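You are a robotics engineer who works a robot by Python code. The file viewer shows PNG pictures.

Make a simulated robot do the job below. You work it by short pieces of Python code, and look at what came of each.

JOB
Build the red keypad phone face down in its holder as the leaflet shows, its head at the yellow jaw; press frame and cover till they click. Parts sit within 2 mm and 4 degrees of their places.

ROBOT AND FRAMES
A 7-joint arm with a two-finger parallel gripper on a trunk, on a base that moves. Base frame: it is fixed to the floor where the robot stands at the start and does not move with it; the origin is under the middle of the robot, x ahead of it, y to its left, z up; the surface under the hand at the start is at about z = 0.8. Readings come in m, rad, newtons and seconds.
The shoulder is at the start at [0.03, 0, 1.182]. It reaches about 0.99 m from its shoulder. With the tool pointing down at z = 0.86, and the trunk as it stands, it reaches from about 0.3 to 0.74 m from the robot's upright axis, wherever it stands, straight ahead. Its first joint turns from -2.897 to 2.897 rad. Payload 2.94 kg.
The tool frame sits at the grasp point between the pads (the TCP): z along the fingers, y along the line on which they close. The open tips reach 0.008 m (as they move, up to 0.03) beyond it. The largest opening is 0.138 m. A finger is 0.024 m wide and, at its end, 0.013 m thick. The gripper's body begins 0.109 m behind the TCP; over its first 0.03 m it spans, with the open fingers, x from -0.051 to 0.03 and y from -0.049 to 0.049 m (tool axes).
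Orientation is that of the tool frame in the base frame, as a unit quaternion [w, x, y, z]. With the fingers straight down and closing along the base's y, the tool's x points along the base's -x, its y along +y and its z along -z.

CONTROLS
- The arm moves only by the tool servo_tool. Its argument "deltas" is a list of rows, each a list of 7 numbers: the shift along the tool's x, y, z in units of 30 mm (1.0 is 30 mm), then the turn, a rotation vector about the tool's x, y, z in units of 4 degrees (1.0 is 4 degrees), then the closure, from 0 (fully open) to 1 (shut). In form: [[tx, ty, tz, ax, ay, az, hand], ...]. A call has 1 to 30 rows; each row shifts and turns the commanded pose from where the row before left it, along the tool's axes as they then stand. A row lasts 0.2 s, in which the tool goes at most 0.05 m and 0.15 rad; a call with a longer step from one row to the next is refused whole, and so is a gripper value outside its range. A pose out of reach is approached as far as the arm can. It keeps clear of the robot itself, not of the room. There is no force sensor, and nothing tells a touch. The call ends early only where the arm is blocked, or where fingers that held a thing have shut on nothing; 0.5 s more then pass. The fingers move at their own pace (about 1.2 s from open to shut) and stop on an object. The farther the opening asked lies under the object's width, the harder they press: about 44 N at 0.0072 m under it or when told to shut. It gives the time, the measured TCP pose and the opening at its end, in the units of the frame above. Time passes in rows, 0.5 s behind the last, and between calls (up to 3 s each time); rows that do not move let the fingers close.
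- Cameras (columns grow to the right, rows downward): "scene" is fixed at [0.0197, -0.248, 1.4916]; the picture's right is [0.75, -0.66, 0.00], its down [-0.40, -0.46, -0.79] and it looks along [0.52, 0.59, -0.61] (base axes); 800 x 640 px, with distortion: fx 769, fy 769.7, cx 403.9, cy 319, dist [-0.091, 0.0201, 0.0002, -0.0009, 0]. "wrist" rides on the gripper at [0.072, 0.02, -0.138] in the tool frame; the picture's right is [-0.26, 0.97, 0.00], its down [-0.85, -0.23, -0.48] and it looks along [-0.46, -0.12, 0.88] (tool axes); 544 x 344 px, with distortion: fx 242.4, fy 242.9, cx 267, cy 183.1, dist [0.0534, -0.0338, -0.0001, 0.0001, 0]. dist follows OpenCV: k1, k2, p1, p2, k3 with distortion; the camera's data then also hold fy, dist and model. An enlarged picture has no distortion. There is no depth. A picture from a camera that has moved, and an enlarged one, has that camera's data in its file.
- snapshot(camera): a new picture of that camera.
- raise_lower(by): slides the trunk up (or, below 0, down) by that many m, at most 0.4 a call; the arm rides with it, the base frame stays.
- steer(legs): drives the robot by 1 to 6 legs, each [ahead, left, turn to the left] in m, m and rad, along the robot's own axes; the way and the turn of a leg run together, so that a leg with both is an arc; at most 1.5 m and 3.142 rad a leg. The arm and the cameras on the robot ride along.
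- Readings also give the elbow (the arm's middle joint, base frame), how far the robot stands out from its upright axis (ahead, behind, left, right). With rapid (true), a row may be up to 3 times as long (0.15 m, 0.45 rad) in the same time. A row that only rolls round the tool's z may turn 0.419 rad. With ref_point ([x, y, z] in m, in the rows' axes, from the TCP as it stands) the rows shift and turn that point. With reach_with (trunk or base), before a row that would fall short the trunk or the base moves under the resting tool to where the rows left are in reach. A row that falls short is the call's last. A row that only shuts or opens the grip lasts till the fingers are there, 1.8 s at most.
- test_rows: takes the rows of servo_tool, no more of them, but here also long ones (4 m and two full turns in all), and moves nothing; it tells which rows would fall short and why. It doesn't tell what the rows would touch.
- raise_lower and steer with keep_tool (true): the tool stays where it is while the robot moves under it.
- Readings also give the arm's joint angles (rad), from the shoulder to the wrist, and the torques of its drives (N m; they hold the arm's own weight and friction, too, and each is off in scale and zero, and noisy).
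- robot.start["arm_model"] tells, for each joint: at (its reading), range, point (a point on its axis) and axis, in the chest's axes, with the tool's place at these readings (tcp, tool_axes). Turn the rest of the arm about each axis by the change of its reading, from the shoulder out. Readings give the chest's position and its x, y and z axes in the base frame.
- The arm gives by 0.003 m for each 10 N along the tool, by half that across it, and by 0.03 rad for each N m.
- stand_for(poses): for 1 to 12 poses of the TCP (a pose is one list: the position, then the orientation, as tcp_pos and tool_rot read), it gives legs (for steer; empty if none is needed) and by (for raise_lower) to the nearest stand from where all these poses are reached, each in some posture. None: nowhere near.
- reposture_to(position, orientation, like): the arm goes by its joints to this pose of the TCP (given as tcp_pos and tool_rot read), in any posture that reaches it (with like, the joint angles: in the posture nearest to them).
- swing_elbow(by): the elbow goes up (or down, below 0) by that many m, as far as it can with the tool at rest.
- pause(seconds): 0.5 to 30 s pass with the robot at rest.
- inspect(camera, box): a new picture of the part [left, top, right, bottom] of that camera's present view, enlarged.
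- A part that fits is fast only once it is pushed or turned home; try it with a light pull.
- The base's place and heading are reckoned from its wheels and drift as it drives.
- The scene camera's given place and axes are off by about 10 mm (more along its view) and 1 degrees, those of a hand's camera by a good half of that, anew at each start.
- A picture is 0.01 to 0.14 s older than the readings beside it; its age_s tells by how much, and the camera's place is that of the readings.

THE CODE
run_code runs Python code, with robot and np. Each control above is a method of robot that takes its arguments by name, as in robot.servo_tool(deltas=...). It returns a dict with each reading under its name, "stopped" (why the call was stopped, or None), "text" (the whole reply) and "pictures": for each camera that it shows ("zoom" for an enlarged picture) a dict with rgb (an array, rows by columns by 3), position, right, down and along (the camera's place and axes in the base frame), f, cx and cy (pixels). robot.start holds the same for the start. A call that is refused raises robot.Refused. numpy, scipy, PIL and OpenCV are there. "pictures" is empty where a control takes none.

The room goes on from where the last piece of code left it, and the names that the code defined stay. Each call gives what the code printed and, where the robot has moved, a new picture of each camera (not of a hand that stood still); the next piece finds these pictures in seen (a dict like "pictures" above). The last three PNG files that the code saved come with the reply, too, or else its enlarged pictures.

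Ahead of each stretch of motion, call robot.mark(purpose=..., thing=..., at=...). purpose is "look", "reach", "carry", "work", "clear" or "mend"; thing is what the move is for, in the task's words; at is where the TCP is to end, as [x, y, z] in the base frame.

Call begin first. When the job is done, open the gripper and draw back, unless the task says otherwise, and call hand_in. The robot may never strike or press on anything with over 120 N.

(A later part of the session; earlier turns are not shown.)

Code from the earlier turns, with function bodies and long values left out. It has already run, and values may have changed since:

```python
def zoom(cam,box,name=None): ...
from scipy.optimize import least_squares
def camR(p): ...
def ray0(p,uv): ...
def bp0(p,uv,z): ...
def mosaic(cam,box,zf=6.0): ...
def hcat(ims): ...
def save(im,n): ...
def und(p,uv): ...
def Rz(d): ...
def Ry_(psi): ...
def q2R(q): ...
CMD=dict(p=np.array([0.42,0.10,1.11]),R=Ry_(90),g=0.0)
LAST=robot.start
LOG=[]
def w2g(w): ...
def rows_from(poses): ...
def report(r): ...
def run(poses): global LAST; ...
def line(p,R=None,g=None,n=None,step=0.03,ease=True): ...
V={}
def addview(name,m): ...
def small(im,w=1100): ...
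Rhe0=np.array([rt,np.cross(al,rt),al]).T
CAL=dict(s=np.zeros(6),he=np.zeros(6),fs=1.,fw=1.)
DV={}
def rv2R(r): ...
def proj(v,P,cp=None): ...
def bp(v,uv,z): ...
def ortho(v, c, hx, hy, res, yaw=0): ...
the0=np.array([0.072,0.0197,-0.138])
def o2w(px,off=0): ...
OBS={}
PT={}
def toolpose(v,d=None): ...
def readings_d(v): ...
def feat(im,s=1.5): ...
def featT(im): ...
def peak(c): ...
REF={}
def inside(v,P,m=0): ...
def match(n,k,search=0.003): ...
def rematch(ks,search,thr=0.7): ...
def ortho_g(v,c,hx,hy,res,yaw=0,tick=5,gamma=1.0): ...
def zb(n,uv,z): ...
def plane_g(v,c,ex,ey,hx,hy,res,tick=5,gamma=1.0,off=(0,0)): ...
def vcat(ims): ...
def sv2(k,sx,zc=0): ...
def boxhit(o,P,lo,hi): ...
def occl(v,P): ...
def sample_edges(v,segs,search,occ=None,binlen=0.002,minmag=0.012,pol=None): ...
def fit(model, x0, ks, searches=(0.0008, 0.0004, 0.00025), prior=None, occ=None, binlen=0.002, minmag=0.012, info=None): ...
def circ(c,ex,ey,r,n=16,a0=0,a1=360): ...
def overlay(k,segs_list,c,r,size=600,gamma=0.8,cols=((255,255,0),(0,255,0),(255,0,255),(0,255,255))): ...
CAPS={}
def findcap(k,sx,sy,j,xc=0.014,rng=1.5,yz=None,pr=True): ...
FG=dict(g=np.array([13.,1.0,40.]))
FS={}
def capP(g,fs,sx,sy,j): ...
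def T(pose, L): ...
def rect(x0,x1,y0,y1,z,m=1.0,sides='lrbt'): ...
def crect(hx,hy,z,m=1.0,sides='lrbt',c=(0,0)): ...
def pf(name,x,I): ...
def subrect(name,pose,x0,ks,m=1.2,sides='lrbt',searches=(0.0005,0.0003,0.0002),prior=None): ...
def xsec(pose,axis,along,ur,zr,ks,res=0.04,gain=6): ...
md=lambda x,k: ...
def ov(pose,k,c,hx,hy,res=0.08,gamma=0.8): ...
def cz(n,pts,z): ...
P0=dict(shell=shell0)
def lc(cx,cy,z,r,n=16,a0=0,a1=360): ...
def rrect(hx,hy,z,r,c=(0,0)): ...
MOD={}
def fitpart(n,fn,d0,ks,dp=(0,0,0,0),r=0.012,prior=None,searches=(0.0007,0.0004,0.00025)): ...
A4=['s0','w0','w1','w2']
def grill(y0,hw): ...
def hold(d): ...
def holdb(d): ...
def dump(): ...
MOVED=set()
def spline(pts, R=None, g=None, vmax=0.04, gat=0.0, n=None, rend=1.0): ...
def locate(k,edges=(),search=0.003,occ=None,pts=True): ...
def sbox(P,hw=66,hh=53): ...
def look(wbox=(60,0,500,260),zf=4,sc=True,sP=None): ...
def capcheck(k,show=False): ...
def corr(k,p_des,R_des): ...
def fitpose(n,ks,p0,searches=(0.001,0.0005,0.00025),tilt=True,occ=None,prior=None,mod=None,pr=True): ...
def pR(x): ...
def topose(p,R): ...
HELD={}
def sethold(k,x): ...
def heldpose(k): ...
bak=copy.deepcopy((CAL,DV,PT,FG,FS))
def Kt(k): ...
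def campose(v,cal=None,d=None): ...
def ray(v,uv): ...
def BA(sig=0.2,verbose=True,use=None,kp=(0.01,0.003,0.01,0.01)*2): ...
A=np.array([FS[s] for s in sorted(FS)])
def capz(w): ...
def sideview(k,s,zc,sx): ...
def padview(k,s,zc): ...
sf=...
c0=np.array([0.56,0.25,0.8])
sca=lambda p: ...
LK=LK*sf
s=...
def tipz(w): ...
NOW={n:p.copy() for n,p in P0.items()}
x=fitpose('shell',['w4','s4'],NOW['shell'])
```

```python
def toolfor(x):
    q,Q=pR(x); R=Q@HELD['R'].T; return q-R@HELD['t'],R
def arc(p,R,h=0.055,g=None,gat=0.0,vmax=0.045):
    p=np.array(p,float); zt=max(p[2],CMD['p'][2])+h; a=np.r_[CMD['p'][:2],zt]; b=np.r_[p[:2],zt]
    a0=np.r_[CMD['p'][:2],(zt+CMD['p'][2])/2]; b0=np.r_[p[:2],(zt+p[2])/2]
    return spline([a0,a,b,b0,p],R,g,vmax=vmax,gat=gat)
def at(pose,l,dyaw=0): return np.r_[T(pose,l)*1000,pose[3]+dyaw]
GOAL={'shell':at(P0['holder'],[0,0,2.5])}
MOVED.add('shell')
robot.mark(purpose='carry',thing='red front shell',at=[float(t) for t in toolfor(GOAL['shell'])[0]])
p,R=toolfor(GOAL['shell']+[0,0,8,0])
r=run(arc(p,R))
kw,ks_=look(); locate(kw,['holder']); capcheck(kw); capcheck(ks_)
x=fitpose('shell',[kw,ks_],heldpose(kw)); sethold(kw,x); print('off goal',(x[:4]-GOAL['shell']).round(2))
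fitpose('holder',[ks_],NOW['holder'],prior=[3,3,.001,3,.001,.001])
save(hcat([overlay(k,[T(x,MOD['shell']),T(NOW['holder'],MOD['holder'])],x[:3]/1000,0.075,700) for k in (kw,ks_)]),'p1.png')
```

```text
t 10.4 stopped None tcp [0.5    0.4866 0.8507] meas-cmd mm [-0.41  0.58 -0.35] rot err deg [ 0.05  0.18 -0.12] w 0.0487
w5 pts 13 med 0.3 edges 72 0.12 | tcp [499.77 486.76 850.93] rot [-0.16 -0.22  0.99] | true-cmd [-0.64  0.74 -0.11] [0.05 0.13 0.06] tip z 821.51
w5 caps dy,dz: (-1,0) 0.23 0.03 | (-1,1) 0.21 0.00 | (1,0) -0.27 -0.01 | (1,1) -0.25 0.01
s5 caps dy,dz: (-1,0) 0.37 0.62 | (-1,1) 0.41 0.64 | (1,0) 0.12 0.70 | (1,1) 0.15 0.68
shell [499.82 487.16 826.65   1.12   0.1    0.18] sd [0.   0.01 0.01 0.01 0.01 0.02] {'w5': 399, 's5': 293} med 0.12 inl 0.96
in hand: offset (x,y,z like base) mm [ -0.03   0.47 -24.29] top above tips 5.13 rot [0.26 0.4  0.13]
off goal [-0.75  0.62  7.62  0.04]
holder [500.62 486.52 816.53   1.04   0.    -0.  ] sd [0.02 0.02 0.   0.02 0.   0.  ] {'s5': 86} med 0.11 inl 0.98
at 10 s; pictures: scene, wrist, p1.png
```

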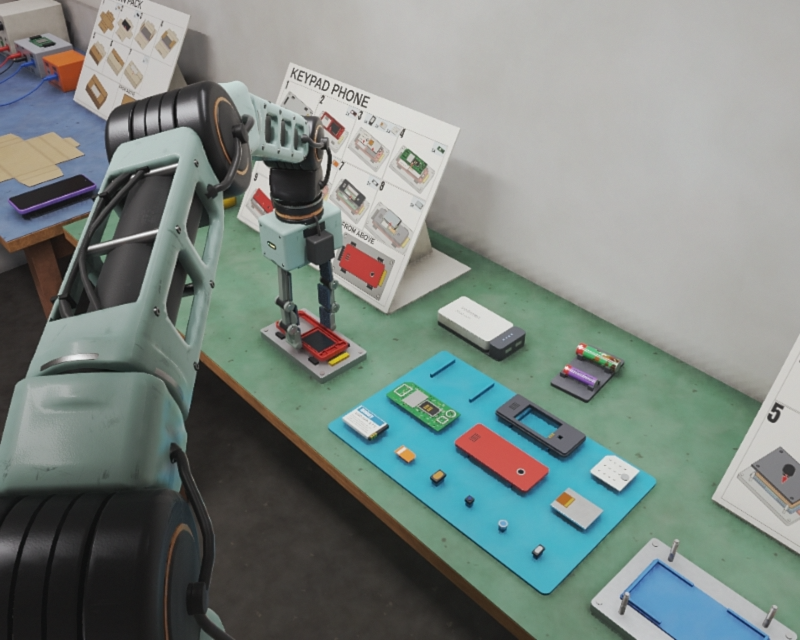

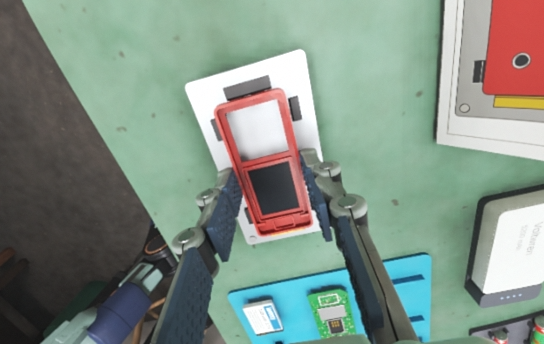

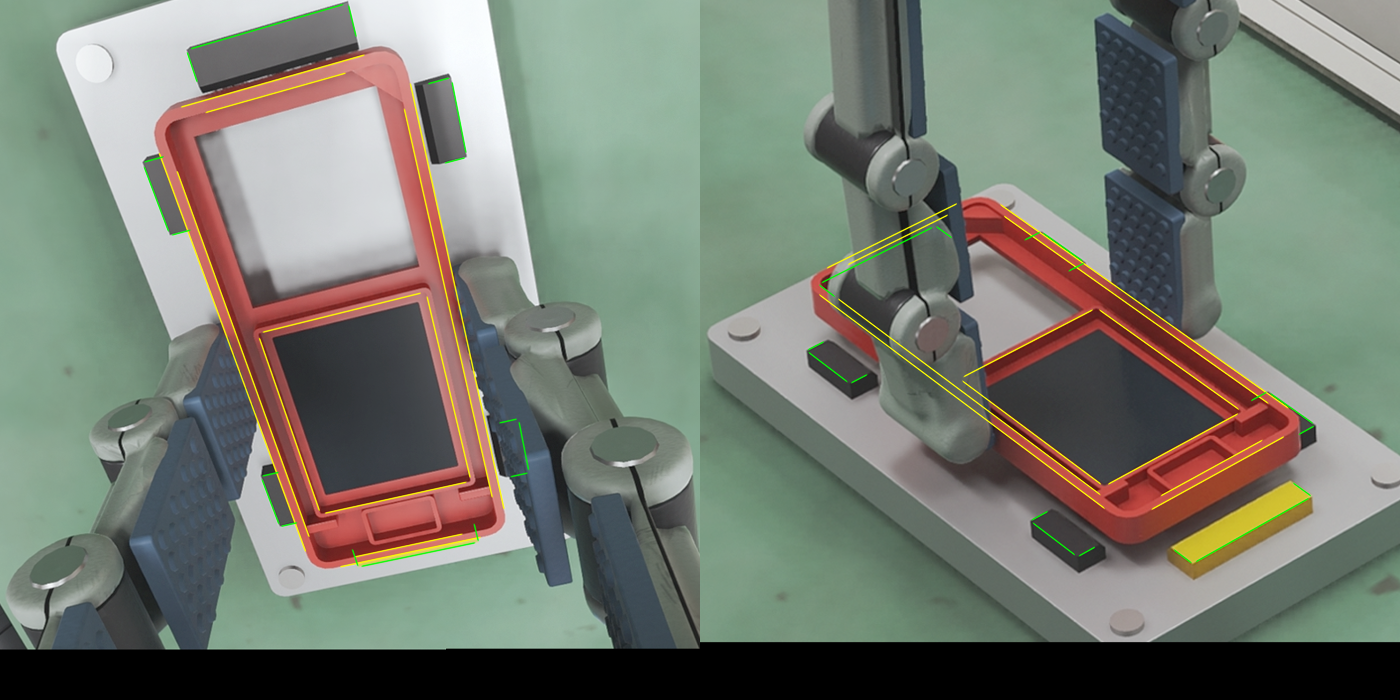

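```python
DIST=[(a,b,np.linalg.norm(PT[a]-PT[b])) for a,b in [('Glcd','Gb1'),('Gb1','dots')]]
def BA(sig=0.2,verbose=True,use=None,kp=(0.001,0.0005,0.001,0.001,0.003,0.001,0.002,0.002)):
    use=list(V) if use is None else use
    names=[n for n in PT if sum((k,n) in OBS for k in use)>=2]; idx={n:i for i,n in enumerate(names)}
    vs=[k for k in use if any((k,n) in OBS for n in names)]
    stops=sorted({V[k]['stop'] for k in vs if V[k]['cam']=='wrist'}); sv={V[k]['stop']:k for k in vs if V[k]['cam']=='wrist'}
    rd={s:readings_d(V[sv[s]]) for s in stops}
    ob={k:(np.array([idx[n] for n in names if (k,n) in OBS]),np.array([OBS[(k,n)] for n in names if (k,n) in OBS])) for k in vs}
    sg=np.array([sig*(1.3 if n.startswith('T') else 0.6) for n in names])
    tb=[idx[n] for n in names if n.startswith('T')]; caps=[c for c in CAPS if V[c[0]]['stop'] in stops]
    for s in stops:
        w=V[sv[s]]['w']; FS.setdefault(s,np.array([w*500+13.5,capz(w)]))
    x0=np.r_[CAL['s'],CAL['he'],FG['g']/1000,CAL['ks'],CAL['kw'],np.concatenate([np.r_[DV.get(s,np.zeros(6)),FS[s]/1000] for s in stops]),np.concatenate([PT[n] for n in names])]
    def unpack(x):
        cal=dict(s=x[:6],he=x[6:12],ks=x[15:19],kw=x[19:23]); D={s:x[23+8*i:29+8*i] for i,s in enumerate(stops)}; F={s:x[29+8*i:31+8*i]*1000 for i,s in enumerate(stops)}; P=x[23+8*len(stops):].reshape(-1,3); return cal,x[12:15]*1000,D,F,P
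    def rb(e): nn=np.linalg.norm(e,axis=1,keepdims=True); return (e*np.sqrt(np.log1p((nn/2)**2)*4+1e-18)/(nn+1e-9)).ravel()
    def f(x,det=False):
        cal,g,D,F,P=unpack(x); r=[];dd={};cps={k:campose(V[k],cal,D.get(V[k]['stop'])) for k in set(vs)|{c[0] for c in caps}}; tp={s:toolpose(V[sv[s]],D[s]) for s in stops}
        for k in vs:
            v=V[k]; e=proj(v,P[ob[k][0]],cps[k])-ob[k][1]; dd[k]=e; r.append(rb(e/sg[ob[k][0],None]))
        ce=[]
        for c in caps:
            v=V[c[0]]; p,R=tp[v['stop']]; ce.append(proj(v,p+R@capP(g,F[v['stop']],*c[1:]),cps[c[0]])-CAPS[c])
        if det: return dd,np.array(ce)
        r+= [rb(np.array(ce)/0.25),cal['s']/np.array([.012]*3+[.018]*3),cal['he']/np.array([.006]*3+[.01]*3),x[15:23]/np.array(kp)]
        for s in stops: r+=[(D[s][:3]-rd[s][1][:3])/.0008,D[s][:3]/0.0008,(D[s][3:]-rd[s][1][3:])/.0015,(D[s][3:]-rd[s][0][3:])/.0015]
        r.append((P[tb,2]-0.8)/0.00003); r.append([(np.linalg.norm(P[idx[a]]-P[idx[b]])-d)/0.00003 for a,b,d in DIST])
        return np.concatenate(r)
    s=least_squares(f,x0,x_scale=1e-3,method='lm')
    cal,g,D,F,P=unpack(s.x); CAL.update(cal); DV.update(D); FS.update(F); FG['g']=g
    for n in names: PT[n]=P[idx[n]].copy()
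    for n in PT:
        if n.startswith('T') and n not in idx: PT[n]=bp(V[REF[n]],OBS[(REF[n],n)],0.8)
    dd,ce=f(s.x,True); sd=np.sqrt(np.diag(np.linalg.inv(s.jac.T@s.jac)))
    if verbose:
        print('scene',CAL['s'][:3]*1000,np.degrees(CAL['s'][3:]),'he',CAL['he'][:3]*1000,np.degrees(CAL['he'][3:]),'cost',s.cost,'g',g,'cap rms',np.sqrt((ce**2).mean()),np.abs(ce).max(),'\nK',s.x[15:23]*1000,'sd',sd[15:23]*1000)
        for k in vs: print(k,len(dd[k]),'med px',np.median(np.linalg.norm(dd[k],axis=1)).round(2),'max',np.linalg.norm(dd[k],axis=1).max().round(1),*([(DV[V[k]['stop']][:3]*1000).round(2),np.degrees(DV[V[k]['stop']][3:]).round(2),FS[V[k]['stop']],V[k]['w']] if V[k]['cam']=='wrist' else []))
    global LK
    A=np.array([FS[s] for s in sorted(FS)]); LK=least_squares(lambda x:np.hypot(A[:,0]-x[0],A[:,1]-x[1])-x[2],[33.8,-74,66]).x
    return {(k,names[i]):np.linalg.norm(e) for k in vs for i,e in zip(ob[k][0],dd[k])}
def refit_parts():
    for n in P0:
        ks={'holder':['s0','w0','w5'],'ear':['s0','w0','w2'],'cam':['s0','w0','w1'],'spk':['s0','w0','w1'],'shell':['s0','w1','w2','w3'],'board':A4+['w3'],'batt':A4+['w3']}.get(n,A4)
        P0[n]=fitpose(n,ks,P0[n],(0.0006,0.0004,0.00025),tilt=False,pr=False)[:4]; print(n,P0[n].round(2),end='; ')
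        if n not in MOVED: NOW[n]=P0[n].copy()
    print()
E=BA(); refit_parts(); capcheck('s3'); capcheck('s4'); capcheck('s5')
x=fitpose('shell',['w4','s4'],P0['shell']); sethold('w4',x)
x=fitpose('shell',[kw,ks_],heldpose(kw)); sethold(kw,x); GOAL={'shell':at(P0['holder'],[0,0,2.5])}; print('off goal',(x[:4]-GOAL['shell']).round(2))
```

```text
scene [ -9.8369 -12.5538  13.6671] [ 0.8848 -0.7102 -0.7363] he [ 7.2788 -0.0554 -2.0831] [ 0.1511  0.222  -0.4046] cost 103.79433517212766 g [13.4677  1.015  39.9671] cap rms 0.44380501381975485 1.7508377456813378 
K [ 0.1645 -0.2237  1.0558 -0.0998  0.6629  0.0384 -0.3895  0.343 ] sd [0.5814 0.4171 0.5881 0.8068 0.524  0.206  0.2382 0.5657]
s0 53 med px 0.09 max 0.4
w0 44 med px 0.1 max 0.2 [ 0.59 -0.09 -0.11] [-0.01 -0.    0.02] [ 82.7458 -29.2698] 0.1381
w1 31 med px 0.1 max 0.4 [ 0.5  -0.23 -1.8 ] [ 0.18 -0.   -0.2 ] [ 63.7426 -14.8151] 0.0999
w2 28 med px 0.09 max 0.2 [ 0.17 -0.14  0.15] [-0.13  0.14 -0.09] [44.8272 -8.5938] 0.062
w3 10 med px 0.19 max 0.8 [ 0.17  0.36 -0.09] [0.06 0.19 0.27] [43.3215 -8.3684] 0.0587
w4 11 med px 0.12 max 0.2 [-0.51  0.16  0.13] [-0.15 -0.09  0.12] [37.8989 -7.7721] 0.0487
w5 13 med px 0.11 max 0.3 [-0.5   0.36 -0.13] [0.12 0.12 0.05] [37.8886 -7.7604] 0.0487
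shell [605.28 282.71 817.99   2.59]; lcd [538.57  32.66 813.66   2.61]; key [616.38  36.17 813.97   2.62]; ear [460.95  24.15 815.04   2.69]; vib [458.67  74.05 815.04   2.3 ]; cam [456.41 123.98 815.38   2.32]; spk [454.16 173.83 816.08   2.63]; sim [451.7  228.77 811.77   2.53]; batt [448.12 301.62 816.51   2.62]; board [527.42 279.18 812.14   2.6 ]; frame [611.34 148.96 818.08   2.56]; cover [533.47 145.24 815.66   2.62]; holder [500.76 486.47 816.43   1.06]; 
s3 caps dy,dz: (-1,0) -0.20 -0.10 | (-1,1) -0.15 -0.08 | (1,0) 0.28 -0.11 | (1,1) 0.22 -0.06
s4 caps dy,dz: (-1,0) 0.21 0.04 | (-1,1) 0.15 0.05 | (1,0) -0.15 0.05 | (1,1) -0.20 0.05
s5 caps dy,dz: (-1,0) 0.19 0.05 | (-1,1) 0.20 0.04 | (1,0) -0.13 0.13 | (1,1) -0.17 0.08
shell [604.76 282.81 818.     2.57  -0.     0.09] sd [0.   0.01 0.01 0.01 0.01 0.02] {'w4': 383, 's4': 281} med 0.11 inl 1.0
in hand: offset (x,y,z like base) mm [  0.03   0.64 -24.28] top above tips 5.43 rot [0.23 0.35 0.13]
shell [500.   486.99 826.6    1.11   0.12   0.18] sd [0.   0.01 0.01 0.01 0.01 0.02] {'w5': 398, 's5': 292} med 0.13 inl 0.97
in hand: offset (x,y,z like base) mm [  0.     0.64 -24.32] top above tips 5.39 rot [0.21 0.41 0.13]
off goal [-0.77  0.52  7.67  0.05]
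at 10 s; pictures: none, as the robot has not moved
```

```python
dump()
def jmodel(k):
    print('joints',LAST['joint angles'])
p,R=corr(kw,*toolfor(GOAL['shell']+[0,0,0.1,0]))
p0=CMD['p'].copy(); g=CMD['g']
r=run([(np.r_[p[:2],p0[2]-0.002],R,g),(np.r_[p[:2],p0[2]-0.005],R,g),(p,R,g)])
kw,ks_=look(); locate(kw,['holder']); capcheck(ks_)
x=fitpose('shell',[kw,ks_],heldpose(kw)); sethold(kw,x); print('off goal',(x[:4]-GOAL['shell']).round(2))
save(hcat([overlay(k,[T(x,MOD['shell']),T(NOW['holder'],MOD['holder'])],x[:3]/1000,0.075,700) for k in (kw,ks_)]),'p1.png')
```

```text
t 11.3 stopped None tcp [0.5003 0.4868 0.8427] meas-cmd mm [-0.8   1.25 -0.78] rot err deg [ 0.08  0.28 -0.06] w 0.0487
w6 pts 13 med 0.21 edges 75 0.18 | tcp [501.06 485.54 843.18] rot [-0.18 -0.26  0.95] | true-cmd [-0.04 -0.01 -0.3 ] [0.14 0.27 0.07] tip z 813.47
s6 caps dy,dz: (-1,0) 0.29 -0.62 | (-1,1) 0.22 -0.63 | (1,0) -0.24 -0.43 | (1,1) -0.22 -0.56
shell [501.25 486.34 819.39   1.11   0.1    0.08] sd [0.   0.01 0.01 0.01 0.01 0.02] {'w6': 389, 's6': 291} med 0.26 inl 0.86
in hand: offset (x,y,z like base) mm [  0.1    0.88 -23.79] top above tips 5.92 rot [0.28 0.34 0.16]
off goal [ 0.49 -0.12  0.46  0.05]
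at 11 s; pictures: scene, wrist, p1.png
```

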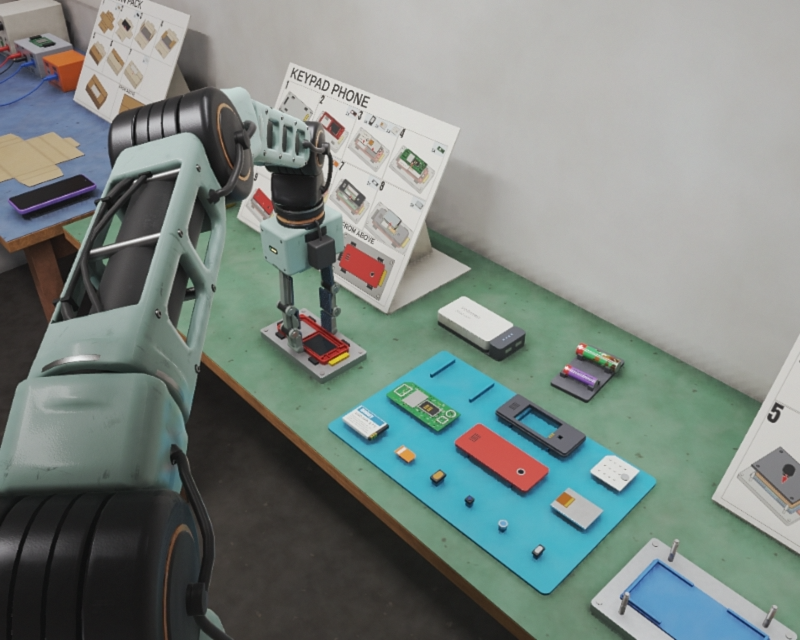

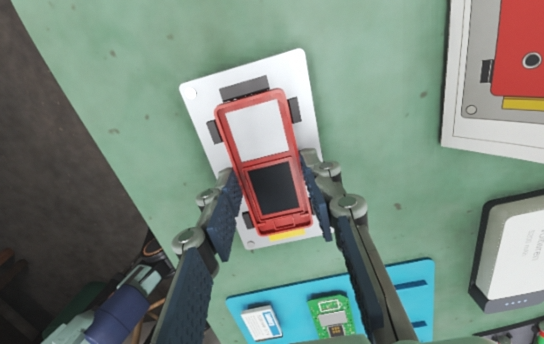

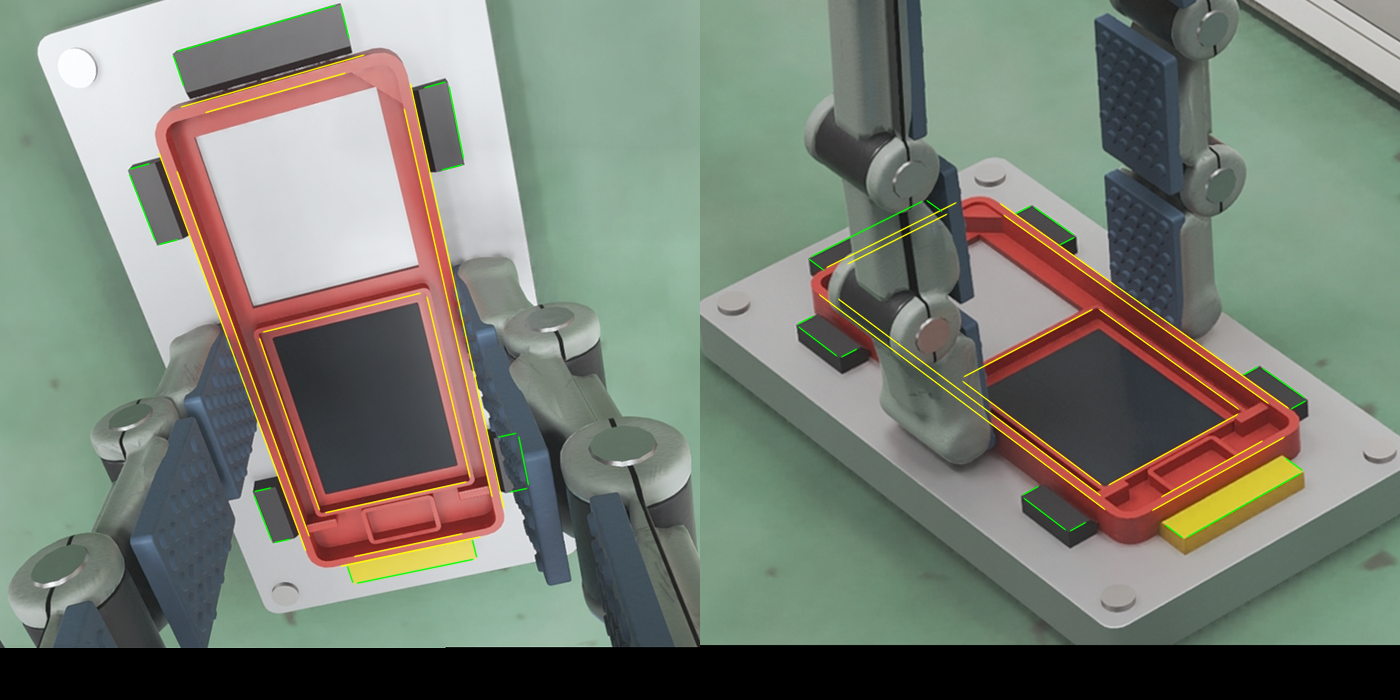

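```python
old=(V[kw],V[ks_])
r=robot.snapshot(camera='wrist'); print({k:v for k,v in r.items() if k!='pictures'},{a:b for a,b in r['pictures']['wrist'].items() if a!='rgb'})
kw,ks_=look(); locate(kw,['holder']); capcheck(ks_)
x=fitpose('shell',[kw,ks_],heldpose(kw)); sethold(kw,x); print('off goal',(x[:4]-GOAL['shell']).round(2))
save(small(V[ks_]['rgb'],300),'p1.png')
```

```text
{'stopped': None, 'text': 'taken', 'taken': ''} {'position': array([0.5192, 0.5615, 0.9819]), 'right': array([ 0.9687, -0.2481,  0.0058]), 'down': array([-0.2208, -0.8508,  0.4768]), 'along': array([-0.1134, -0.4632, -0.879 ]), 'f': 242.4, 'cx': 267.0, 'cy': 183.1, 'fy': 242.9, 'dist': array([ 0.0534, -0.0338, -0.0001,  0.0001,  0.    ]), 'model': 'radial', 'age_s': 0.023}
w6 pts 13 med 0.22 edges 75 0.17 | tcp [501.06 485.54 843.18] rot [-0.18 -0.25  0.95] | true-cmd [-0.04 -0.01 -0.3 ] [0.14 0.27 0.07] tip z 813.47
s6 caps dy,dz: (-1,0) 0.28 -0.62 | (-1,1) 0.21 -0.64 | (1,0) -0.26 -0.43 | (1,1) -0.23 -0.57
shell [501.25 486.34 819.39   1.11   0.1    0.08] sd [0.   0.01 0.01 0.01 0.01 0.02] {'w6': 389, 's6': 291} med 0.26 inl 0.85
in hand: offset (x,y,z like base) mm [  0.1    0.88 -23.79] top above tips 5.92 rot [0.28 0.33 0.16]
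off goal [ 0.49 -0.12  0.46  0.05]
at 11 s; pictures: p1.png
```

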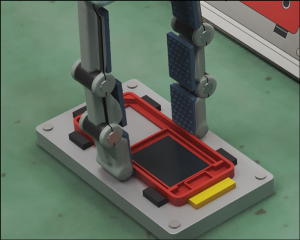

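```python
print([(k,v.get('age_s')) for k,v in seen.items()])
print([robot.snapshot(camera=c)['pictures'][c]['age_s'] for c in ['scene','wrist','scene','wrist']])
fitpose('holder',['s5'],NOW['holder'],prior=[3,3,.001,3,.001,.001]);fitpose('holder',[ks_],NOW['holder'],prior=[3,3,.001,3,.001,.001])
locate(kw); capcheck(ks_); capcheck('sg0') if 0 else None
x=fitpose('shell',[kw,ks_],heldpose(kw)); sethold(kw,x)
x=fitpose('shell',[kw],heldpose(kw)); sethold(kw,x)
x=fitpose('shell',['w5'],heldpose('w5')); sethold('w5',x)
for c in CAPS:
    v=V[c[0]]
    if v['cam']=='scene' and v['stop'] in FS:
        p,R=toolpose(v); print(c,(proj(v,p+R@capP(FG['g'],FS[v['stop']],*c[1:]))-CAPS[c]).round(2))
print([(l['r']['time']) for l in LOG])
save(small(V[ks_]['rgb'],100),'p1.png')
```

```text
[('scene', 0.087), ('wrist', 0.023)]
[0.087, 0.023, 0.087, 0.023]
holder [500.83 486.48 816.43   1.02  -0.    -0.  ] sd [0.01 0.02 0.   0.02 0.   0.  ] {'s5': 86} med 0.09 inl 0.98
holder [500.8  486.45 816.43   1.04  -0.    -0.  ] sd [0.01 0.02 0.   0.02 0.   0.  ] {'s6': 89} med 0.07 inl 0.99
w6 pts 13 med 0.16 edges 0 0 | tcp [501.07 485.59 843.19] rot [-0.21 -0.24  0.95] | true-cmd [-0.03  0.04 -0.29] [0.11 0.29 0.07] tip z 813.48
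s6 caps dy,dz: (-1,0) 0.30 -0.54 | (-1,1) 0.24 -0.54 | (1,0) -0.23 -0.37 | (1,1) -0.20 -0.49
shell [501.25 486.33 819.38   1.1    0.09   0.08] sd [0.   0.01 0.01 0.01 0.01 0.02] {'w6': 389, 's6': 291} med 0.24 inl 0.88
in hand: offset (x,y,z like base) mm [  0.09   0.83 -23.8 ] top above tips 5.91 rot [0.3  0.32 0.15]
shell [501.16 486.13 818.93   1.07   0.06  -0.01] sd [0.01 0.01 0.03 0.01 0.02 0.07] {'w6': 397} med 0.09 inl 0.96
in hand: offset (x,y,z like base) mm [  0.     0.63 -24.26] top above tips 5.45 rot [0.28 0.22 0.12]
shell [499.99 486.95 826.57   1.12   0.16   0.01] sd [0.01 0.01 0.03 0.01 0.02 0.07] {'w5': 398} med 0.11 inl 0.97
in hand: offset (x,y,z like base) mm [ -0.01   0.61 -24.34] top above tips 5.37 rot [0.25 0.23 0.14]
('sg0', 1, -1, 0) [-0.13 -0.07]
('sg0', 1, -1, 1) [-0.    0.24]
('sg0', 1, 1, 0) [-0.02 -0.08]
('sg0', 1, 1, 1) [ 0.06 -0.2 ]
('sg2', -1, -1, 0) [1.5  1.11]
('sg2', -1, -1, 1) [1.25 1.75]
('sg2', -1, 1, 0) [1.59 0.94]
('sg2', -1, 1, 1) [1.65 1.22]
('s3', -1, -1, 0) [-0.06  0.2 ]
('s3', -1, -1, 1) [-0.23  0.25]
('s3', -1, 1, 0) [-0.17  0.3 ]
('s3', -1, 1, 1) [-0.01  0.02]
('s4', -1, -1, 0) [-0.02 -0.06]
('s4', -1, -1, 1) [ 0.16 -0.2 ]
('s4', -1, 1, 0) [-0.14 -0.  ]
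('s4', -1, 1, 1) [-0.   -0.11]
('s5', -1, -1, 0) [ 0.06 -0.09]
('s5', -1, -1, 1) [ 0.04 -0.06]
('s5', -1, 1, 0) [-0.29 -0.19]
('s5', -1, 1, 1) [-0.14 -0.11]
[2.3, 4.6, 6.2, 7.9, 10.4, 11.3]
at 11 s; pictures: p1.png
```

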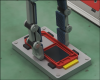

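```python
def hold_(ps,n=1): return ps+[ps[-1]]*n
def graspz(n,below,w): return (P0[n][2]-below)/1000+tipz(w)
def release(w,thing,up=0.012):
    p,R=CMD['p'].copy(),CMD['R'].copy()
    robot.mark(purpose='clear',thing=thing,at=[float(t) for t in p])
    return run([(p,R,w2g(w))])
release(0.057,'red front shell')
kw,ks_=look(sP=GOAL['shell'][:3]/1000+[0,0,0.015]); locate(kw,['holder']); capcheck(kw); capcheck(ks_)
x=fitpose('shell',[kw,ks_],[501.16,486.13,818.93,1.07]); NOW['shell']=x[:4].copy(); print('off goal',(x[:4]-GOAL['shell']).round(2))
if abs(x[2]-GOAL['shell'][2])<0.3:
    G=np.r_[P0['ear'][:2]/1000,graspz('ear',3.0,0.015)]
    robot.mark(purpose='reach',thing='earpiece',at=[float(t) for t in G])
    r=run(hold_(arc(G+[0,0,0.008],Ry_(2.6),h=0.05,g=w2g(0.025),gat=0.15)))
    kw,ks_=look(); locate(kw,['ear','vib','lcd','key']); capcheck(kw); capcheck(ks_)
    x=fitpose('ear',[kw,ks_],NOW['ear'],tilt=False)
    save(hcat([overlay(k,[T(x,MOD['ear'])],x[:3]/1000,0.03,600) for k in (kw,ks_)]),'p1.png')
```

```text
t 12.0 stopped None tcp [0.5007 0.4873 0.8427] meas-cmd mm [-0.4   1.75 -0.78] rot err deg [ 0.08  0.28 -0.06] w 0.0569
w7 pts 13 med 0.21 edges 78 0.22 | tcp [501.39 486.03 843.16] rot [-0.18 -0.33  0.96] | true-cmd [ 0.29  0.48 -0.32] [0.15 0.2  0.08] tip z 813.85
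w7 caps dy,dz: (-1,0) -0.18 0.01 | (-1,1) -0.18 -0.03 | (1,0) 0.17 -0.04 | (1,1) 0.17 -0.00
s7 caps dy,dz: (-1,0) -0.19 -0.20 | (-1,1) -0.21 -0.25 | (1,0) 0.22 -0.11 | (1,1) 0.20 -0.16
shell [501.16 486.73 818.97   1.07   0.03   0.02] sd [0.   0.01 0.01 0.01 0.01 0.02] {'w7': 447, 's7': 324} med 0.12 inl 1.0
off goal [0.39 0.27 0.04 0.01]
t 15.8 stopped None tcp [0.4615 0.0247 0.8479] meas-cmd mm [ 0.55  0.55 -0.83] rot err deg [-0.09  0.24 -0.01] w 0.0255
w8 pts 8 med 0.1 edges 225 0.19 | tcp [462.02  24.31 848.24] rot [-0.02  0.15  2.6 ] | true-cmd [ 1.07  0.16 -0.49] [-0.03  0.15  0.  ] tip z 818.77
w8 caps dy,dz: (-1,0) 0.19 -0.08 | (-1,1) 0.19 -0.09 | (1,0) -0.18 -0.11 | (1,1) -0.21 -0.06
s8 caps dy,dz: (-1,0) 0.29 0.30 | (-1,1) 0.35 0.29 | (1,0) -0.11 0.31 | (1,1) -0.06 0.16
ear [460.94  24.29 815.41   2.61  -0.    -0.  ] sd [0.07 0.32 0.68 0.6  0.   0.  ] {'w8': 16} med 0.04 inl 1.0
at 16 s; pictures: scene, wrist, p1.png
```

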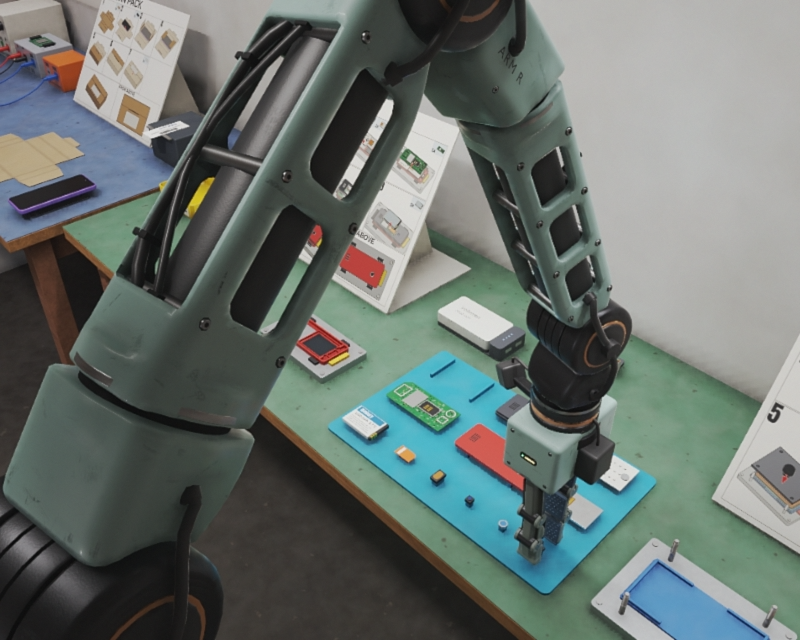

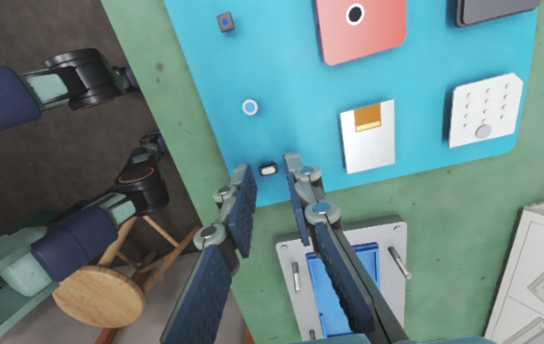

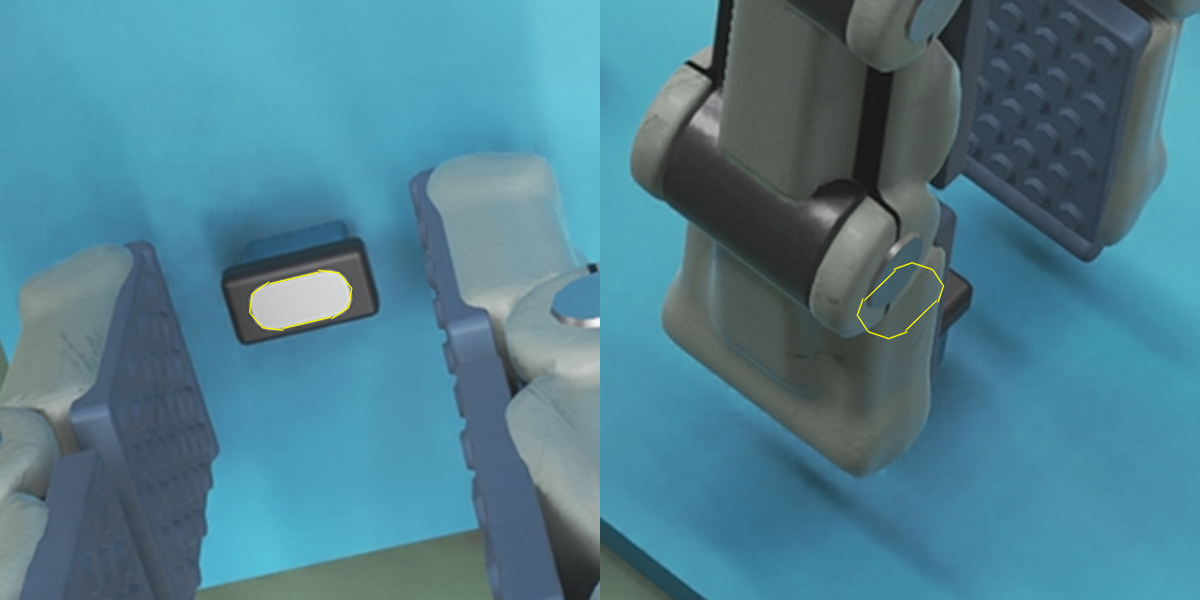

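```python
def grasp(n,G,w,kw,yaw=2.6,mid=None):
    p,R=corr(kw,G,Ry_(yaw)); g=CMD['g']; p0=CMD['p'].copy()
    ps=[(np.r_[p[:2],p0[2]+0.6*(p[2]-p0[2])],R,g),(p,R,g),(p,R,g if mid is None else w2g(mid)),(p,R,w2g(w))]
    return run(ps)
G=np.r_[P0['ear'][:2]/1000,graspz('ear',3.0,0.015)]+Rz(2.6)@[0,0.002,0]
r=grasp('ear',G,0.012,kw,mid=0.019)
MOVED.add('ear')
kw,ks_=look(); locate(kw,['vib','lcd','key']); capcheck(kw); capcheck(ks_)
x=fitpose('ear',[kw],NOW['ear'],prior=[3,3,.03,3,.001,.001]); sethold(kw,x)
save(hcat([overlay(k,[T(x,MOD['ear'])],x[:3]/1000,0.02,600) for k in (kw,ks_)]),'p1.png')
```

```text
t 17.7 stopped None tcp [0.4589 0.0249 0.8419] meas-cmd mm [-0.9  -1.09  0.68] rot err deg [-0.11  0.39 -0.  ] w 0.0151
w9 pts 8 med 0.16 edges 197 0.19 | tcp [459.83  25.32 841.3 ] rot [-0.07  0.12  2.58] | true-cmd [ 0.03 -0.67  0.09] [-0.1   0.26 -0.02] tip z 812.61
w9 caps dy,dz: (-1,0) 0.24 -0.13 | (-1,1) 0.23 -0.14 | (1,0) -0.27 -0.19 | (1,1) -0.30 -0.12
s9 caps dy,dz: (-1,0) -0.32 -0.91 | (-1,1) -0.30 -0.94 | (1,0) -0.85 -0.82 | (1,1) -0.89 -0.89
ear [459.73  24.42 815.04   3.95  -0.     0.  ] sd [0.03 0.03 0.03 0.68 0.   0.  ] {'w9': 12} med 0.07 inl 1.0
in hand: offset (x,y,z like base) mm [ -0.08  -0.87 -26.26] top above tips 2.43 rot [ 0.06 -0.12  1.37]
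at 18 s; pictures: scene, wrist, p1.png
```

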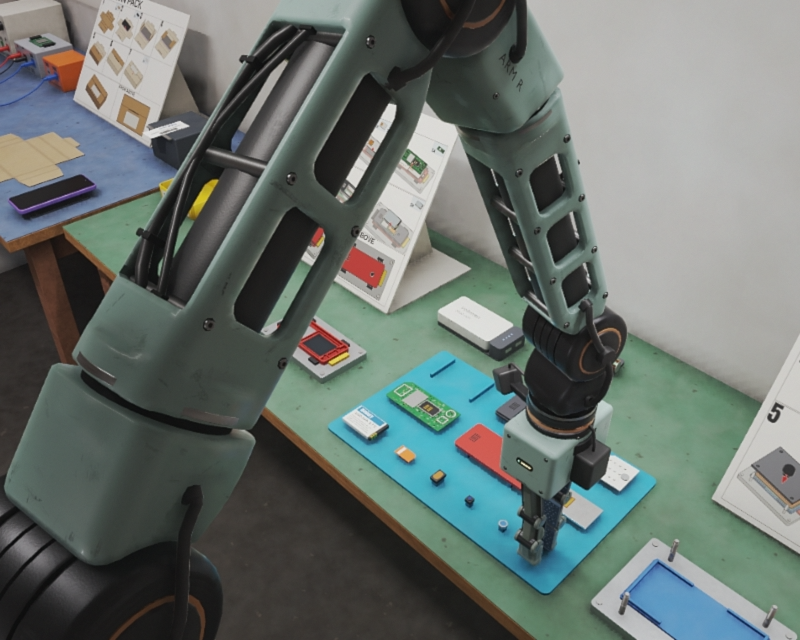

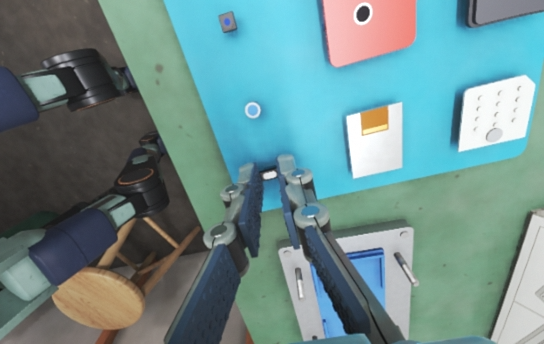

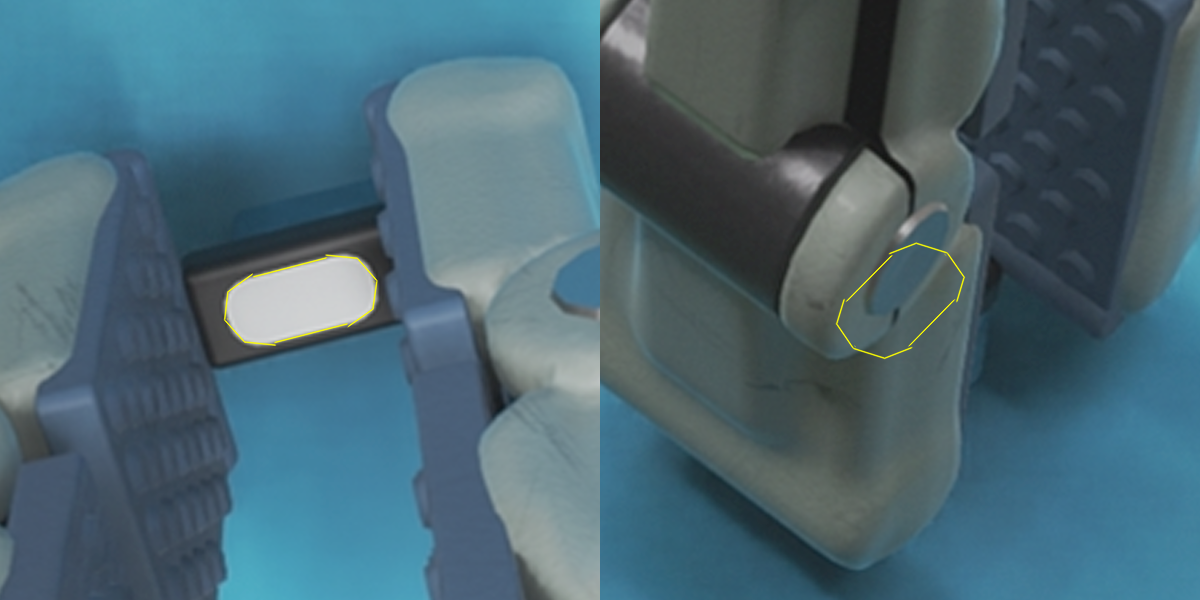

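```python
def wait(s=0.5):
    global LAST
    r=robot.pause(seconds=s); LAST=r; LOG.append(dict(cmd=dict(CMD),r={k:v for k,v in r.items() if k!='pictures'})); report(r); return r
print([(k,v.get('age_s')) for k,v in seen.items()],LAST['joint angles'],LAST['chest position'],LAST['chest axes'])
for i in range(4):
    r=wait(); print(r['joint angles'],r['chest position'],r['chest axes'])
    kw,ks_=look(); locate(kw,['vib','lcd','key']); capcheck(ks_)
    x=fitpose('ear',[kw],heldpose(kw),prior=[3,3,.03,3,.001,.001]); 
save(hcat([overlay(k,[T(x,MOD['ear'])],x[:3]/1000,0.02,400) for k in (kw,ks_)]),'p1.png')
```

```text
[('scene', 0.102), ('wrist', 0.039)] [-0.213, 0.75, -0.182, 2.018, 0.318, 0.403, 1.311] [-0.0001, -0.0002, 1.1821] [[1.0, 0.0, 0.0], [0.0, 1.0, 0.0], [0.0, 0.0, 1.0]]
t 18.2 stopped None tcp [0.459  0.0248 0.8419] meas-cmd mm [-0.8  -1.19  0.68] rot err deg [-0.11  0.39 -0.  ] w 0.0151
[-0.211, 0.75, -0.182, 2.018, 0.318, 0.403, 1.311] [-0.0001, -0.0002, 1.1821] [[1.0, 0.0, 0.0], [0.0, 1.0, 0.0], [0.0, 0.0, 1.0]]
w10 pts 7 med 0.1 edges 197 0.19 | tcp [459.86  25.02 841.29] rot [-0.05  0.12  2.58] | true-cmd [ 0.07 -0.98  0.08] [-0.08  0.27 -0.02] tip z 812.6
s10 caps dy,dz: (-1,0) 0.37 0.14 | (-1,1) 0.46 0.07 | (1,0) -0.02 0.16 | (1,1) 0.07 0.17
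ear [459.77  24.12 815.03   3.99   0.01   0.01] sd [0.03 0.03 0.03 0.68 0.   0.  ] {'w10': 12} med 0.06 inl 1.0
t 18.7 stopped None tcp [0.459  0.0248 0.8419] meas-cmd mm [-0.8  -1.19  0.68] rot err deg [-0.11  0.39 -0.  ] w 0.0151
[-0.211, 0.75, -0.182, 2.018, 0.318, 0.403, 1.311] [-0.0001, -0.0002, 1.1821] [[1.0, 0.0, 0.0], [0.0, 1.0, 0.0], [0.0, 0.0, 1.0]]
w11 pts 7 med 0.09 edges 197 0.21 | tcp [459.87  25.04 841.29] rot [-0.06  0.12  2.59] | true-cmd [ 0.07 -0.96  0.08] [-0.09  0.27 -0.01] tip z 812.6
s11 caps dy,dz: (-1,0) 0.40 0.16 | (-1,1) 0.48 0.11 | (1,0) -0.04 0.13 | (1,1) -0.03 0.17
ear [459.77  24.14 815.03   4.02   0.01   0.  ] sd [0.03 0.03 0.03 0.68 0.   0.  ] {'w11': 12} med 0.06 inl 1.0
t 19.2 stopped None tcp [0.459  0.0248 0.8418] meas-cmd mm [-0.8  -1.19  0.58] rot err deg [-0.11  0.39 -0.  ] w 0.0151
[-0.211, 0.75, -0.182, 2.018, 0.318, 0.403, 1.311] [-0.0001, -0.0002, 1.1821] [[1.0, 0.0, 0.0], [0.0, 1.0, 0.0], [0.0, 0.0, 1.0]]
w12 pts 7 med 0.18 edges 197 0.2 | tcp [459.87  25.03 841.29] rot [-0.06  0.12  2.59] | true-cmd [ 0.07 -0.96  0.07] [-0.09  0.26 -0.01] tip z 812.59
s12 caps dy,dz: (-1,0) 0.43 0.12 | (-1,1) 0.52 0.16 | (1,0) -0.04 0.13 | (1,1) 0.01 0.17
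ear [459.77  24.13 815.03   4.01   0.     0.  ] sd [0.03 0.03 0.03 0.68 0.   0.  ] {'w12': 12} med 0.07 inl 1.0
t 19.7 stopped None tcp [0.459  0.0248 0.8418] meas-cmd mm [-0.8  -1.19  0.58] rot err deg [-0.11  0.39 -0.  ] w 0.0151
[-0.211, 0.75, -0.182, 2.018, 0.318, 0.403, 1.311] [-0.0001, -0.0002, 1.1821] [[1.0, 0.0, 0.0], [0.0, 1.0, 0.0], [0.0, 0.0, 1.0]]
w13 pts 7 med 0.12 edges 197 0.21 | tcp [459.87  25.02 841.28] rot [-0.06  0.12  2.59] | true-cmd [ 0.07 -0.97  0.06] [-0.09  0.26 -0.01] tip z 812.58
s13 caps dy,dz: (-1,0) 0.40 0.07 | (-1,1) 0.57 0.08 | (1,0) -0.08 0.25 | (1,1) -0.02 0.12
ear [459.77  24.12 815.02   4.01   0.01   0.  ] sd [0.03 0.03 0.03 0.68 0.   0.  ] {'w13': 12} med 0.06 inl 1.0
at 20 s; pictures: scene, wrist, p1.png
```

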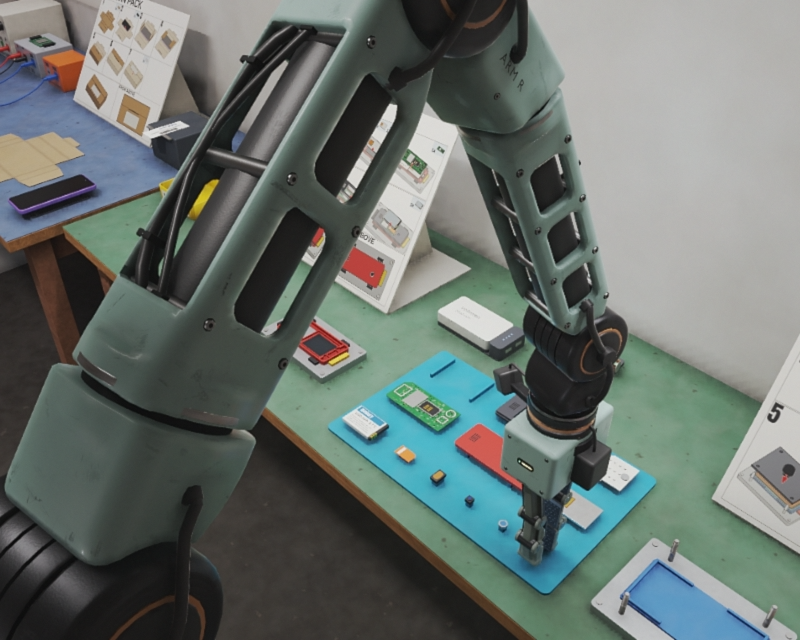

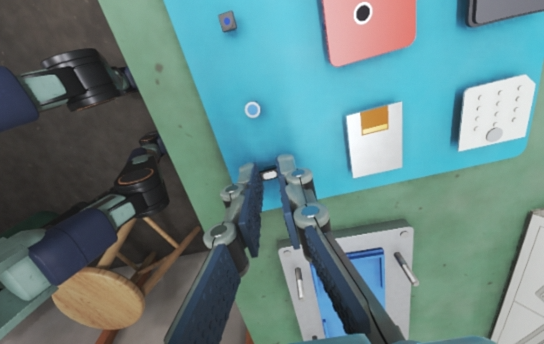

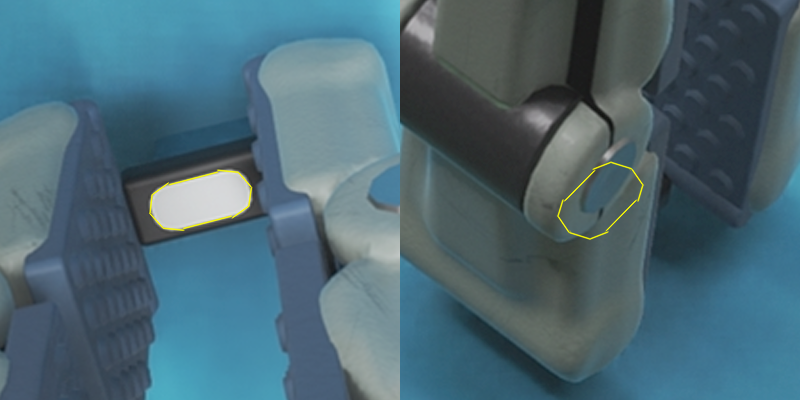

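```python
for n in (1,1,3,2):
    r=run([(CMD['p'].copy(),CMD['R'].copy(),CMD['g'])]*n); print(r['joint angles'],r['joint torques'])
    kw,ks_=look(); locate(kw,['vib','lcd','key']); capcheck(ks_)
for l in LOG: print(np.array(l['r']['joint angles']), (np.array(l['r']['joint angles'])/(2*np.pi/4096)).round(2))
save(hcat([overlay(k,[T(x,MOD['ear'])],x[:3]/1000,0.02,400) for k in (kw,ks_)]),'p1.png')
```

```text
t 20.0 stopped None tcp [0.459  0.0248 0.8418] meas-cmd mm [-0.8  -1.19  0.58] rot err deg [-0.11  0.39 -0.  ] w 0.0151
[-0.211, 0.75, -0.182, 2.018, 0.318, 0.403, 1.311] [-0.24, -17.49, -1.79, -4.36, -0.13, -0.02, -0.1]
w14 pts 7 med 0.12 edges 197 0.2 | tcp [459.87  25.03 841.29] rot [-0.07  0.12  2.59] | true-cmd [ 0.07 -0.96  0.07] [-0.1   0.26 -0.01] tip z 812.59
s14 caps dy,dz: (-1,0) 0.43 0.11 | (-1,1) 0.58 0.17 | (1,0) -0.04 0.29 | (1,1) 0.02 0.19
t 20.3 stopped None tcp [0.459  0.0248 0.8419] meas-cmd mm [-0.8  -1.19  0.68] rot err deg [-0.11  0.39 -0.  ] w 0.0151
[-0.211, 0.75, -0.182, 2.018, 0.318, 0.403, 1.311] [-0.18, -17.45, -1.75, -4.42, -0.16, -0.04, -0.1]
w15 pts 7 med 0.1 edges 197 0.21 | tcp [459.86  25.03 841.28] rot [-0.06  0.12  2.59] | true-cmd [ 0.06 -0.97  0.06] [-0.09  0.26 -0.01] tip z 812.59
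s15 caps dy,dz: (-1,0) 0.40 0.12 | (-1,1) 0.53 0.13 | (1,0) -0.05 0.12 | (1,1) 0.03 0.16
t 21.0 stopped None tcp [0.459  0.0248 0.8418] meas-cmd mm [-0.8  -1.19  0.58] rot err deg [-0.11  0.39 -0.  ] w 0.0151
[-0.211, 0.75, -0.182, 2.018, 0.318, 0.403, 1.311] [-0.2, -17.53, -1.79, -4.44, -0.18, -0.01, -0.09]
w16 pts 7 med 0.14 edges 197 0.21 | tcp [459.87  25.03 841.29] rot [-0.06  0.12  2.59] | true-cmd [ 0.07 -0.96  0.08] [-0.09  0.27 -0.01] tip z 812.6
s16 caps dy,dz: (-1,0) 0.43 0.14 | (-1,1) 0.52 0.12 | (1,0) -0.06 0.27 | (1,1) 0.05 0.19
t 21.5 stopped None tcp [0.459  0.0248 0.8419] meas-cmd mm [-0.8  -1.19  0.68] rot err deg [-0.11  0.39 -0.  ] w 0.0151
[-0.211, 0.75, -0.182, 2.018, 0.318, 0.403, 1.311] [-0.15, -17.52, -1.78, -4.37, -0.15, -0.05, -0.09]
w17 pts 7 med 0.18 edges 197 0.2 | tcp [459.87  25.02 841.29] rot [-0.06  0.12  2.59] | true-cmd [ 0.07 -0.97  0.07] [-0.09  0.26 -0.01] tip z 812.59
s17 caps dy,dz: (-1,0) 0.42 0.10 | (-1,1) 0.53 0.13 | (1,0) -0.07 0.26 | (1,1) 0.04 0.19
[-0.49   0.506 -0.143  1.691  0.089  0.949  1.084] [-319.43  329.86  -93.22 1102.36   58.02  618.65  706.66]
[-0.618  0.894 -0.274  1.311  0.257  0.974  1.799] [-402.87  582.8  -178.62  854.64  167.54  634.95 1172.77]
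[-0.583  1.143 -0.251  1.079  0.284  0.953  1.829] [-380.06  745.12 -163.63  703.4   185.14  621.26 1192.32]
[-0.59   1.159 -0.257  1.084  0.286  0.929  1.84 ] [-384.62  755.55 -167.54  706.66  186.44  605.61 1199.49]
[-0.911  1.271 -0.272  0.813  0.29   1.084  2.244] [-593.88  828.56 -177.32  529.99  189.05  706.66 1462.86]
[-0.908  1.288 -0.272  0.803  0.29   1.08   2.244] [-591.92  839.65 -177.32  523.47  189.05  704.05 1462.86]
[-0.908  1.29  -0.272  0.798  0.29   1.08   2.246] [-591.92  840.95 -177.32  520.22  189.05  704.05 1464.16]
[-0.213  0.737 -0.187  2.014  0.312  0.421  1.312] [-138.85  480.45 -121.91 1312.92  203.39  274.45  855.29]
[-0.213  0.75  -0.182  2.018  0.318  0.403  1.311] [-138.85  488.92 -118.65 1315.53  207.3   262.72  854.64]
[-0.211  0.75  -0.182  2.018  0.318  0.403  1.311] [-137.55  488.92 -118.65 1315.53  207.3   262.72  854.64]
[-0.211  0.75  -0.182  2.018  0.318  0.403  1.311] [-137.55  488.92 -118.65 1315.53  207.3   262.72  854.64]
[-0.211  0.75  -0.182  2.018  0.318  0.403  1.311] [-137.55  488.92 -118.65 1315.53  207.3   262.72  854.64]
[-0.211  0.75  -0.182  2.018  0.318  0.403  1.311] [-137.55  488.92 -118.65 1315.53  207.3   262.72  854.64]
[-0.211  0.75  -0.182  2.018  0.318  0.403  1.311] [-137.55  488.92 -118.65 1315.53  207.3   262.72  854.64]
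[-0.211  0.75  -0.182  2.018  0.318  0.403  1.311] [-137.55  488.92 -118.65 1315.53  207.3   262.72  854.64]
[-0.211  0.75  -0.182  2.018  0.318  0.403  1.311] [-137.55  488.92 -118.65 1315.53  207.3   262.72  854.64]
[-0.211  0.75  -0.182  2.018  0.318  0.403  1.311] [-137.55  488.92 -118.65 1315.53  207.3   262.72  854.64]
at 22 s; pictures: scene, wrist, p1.png
```

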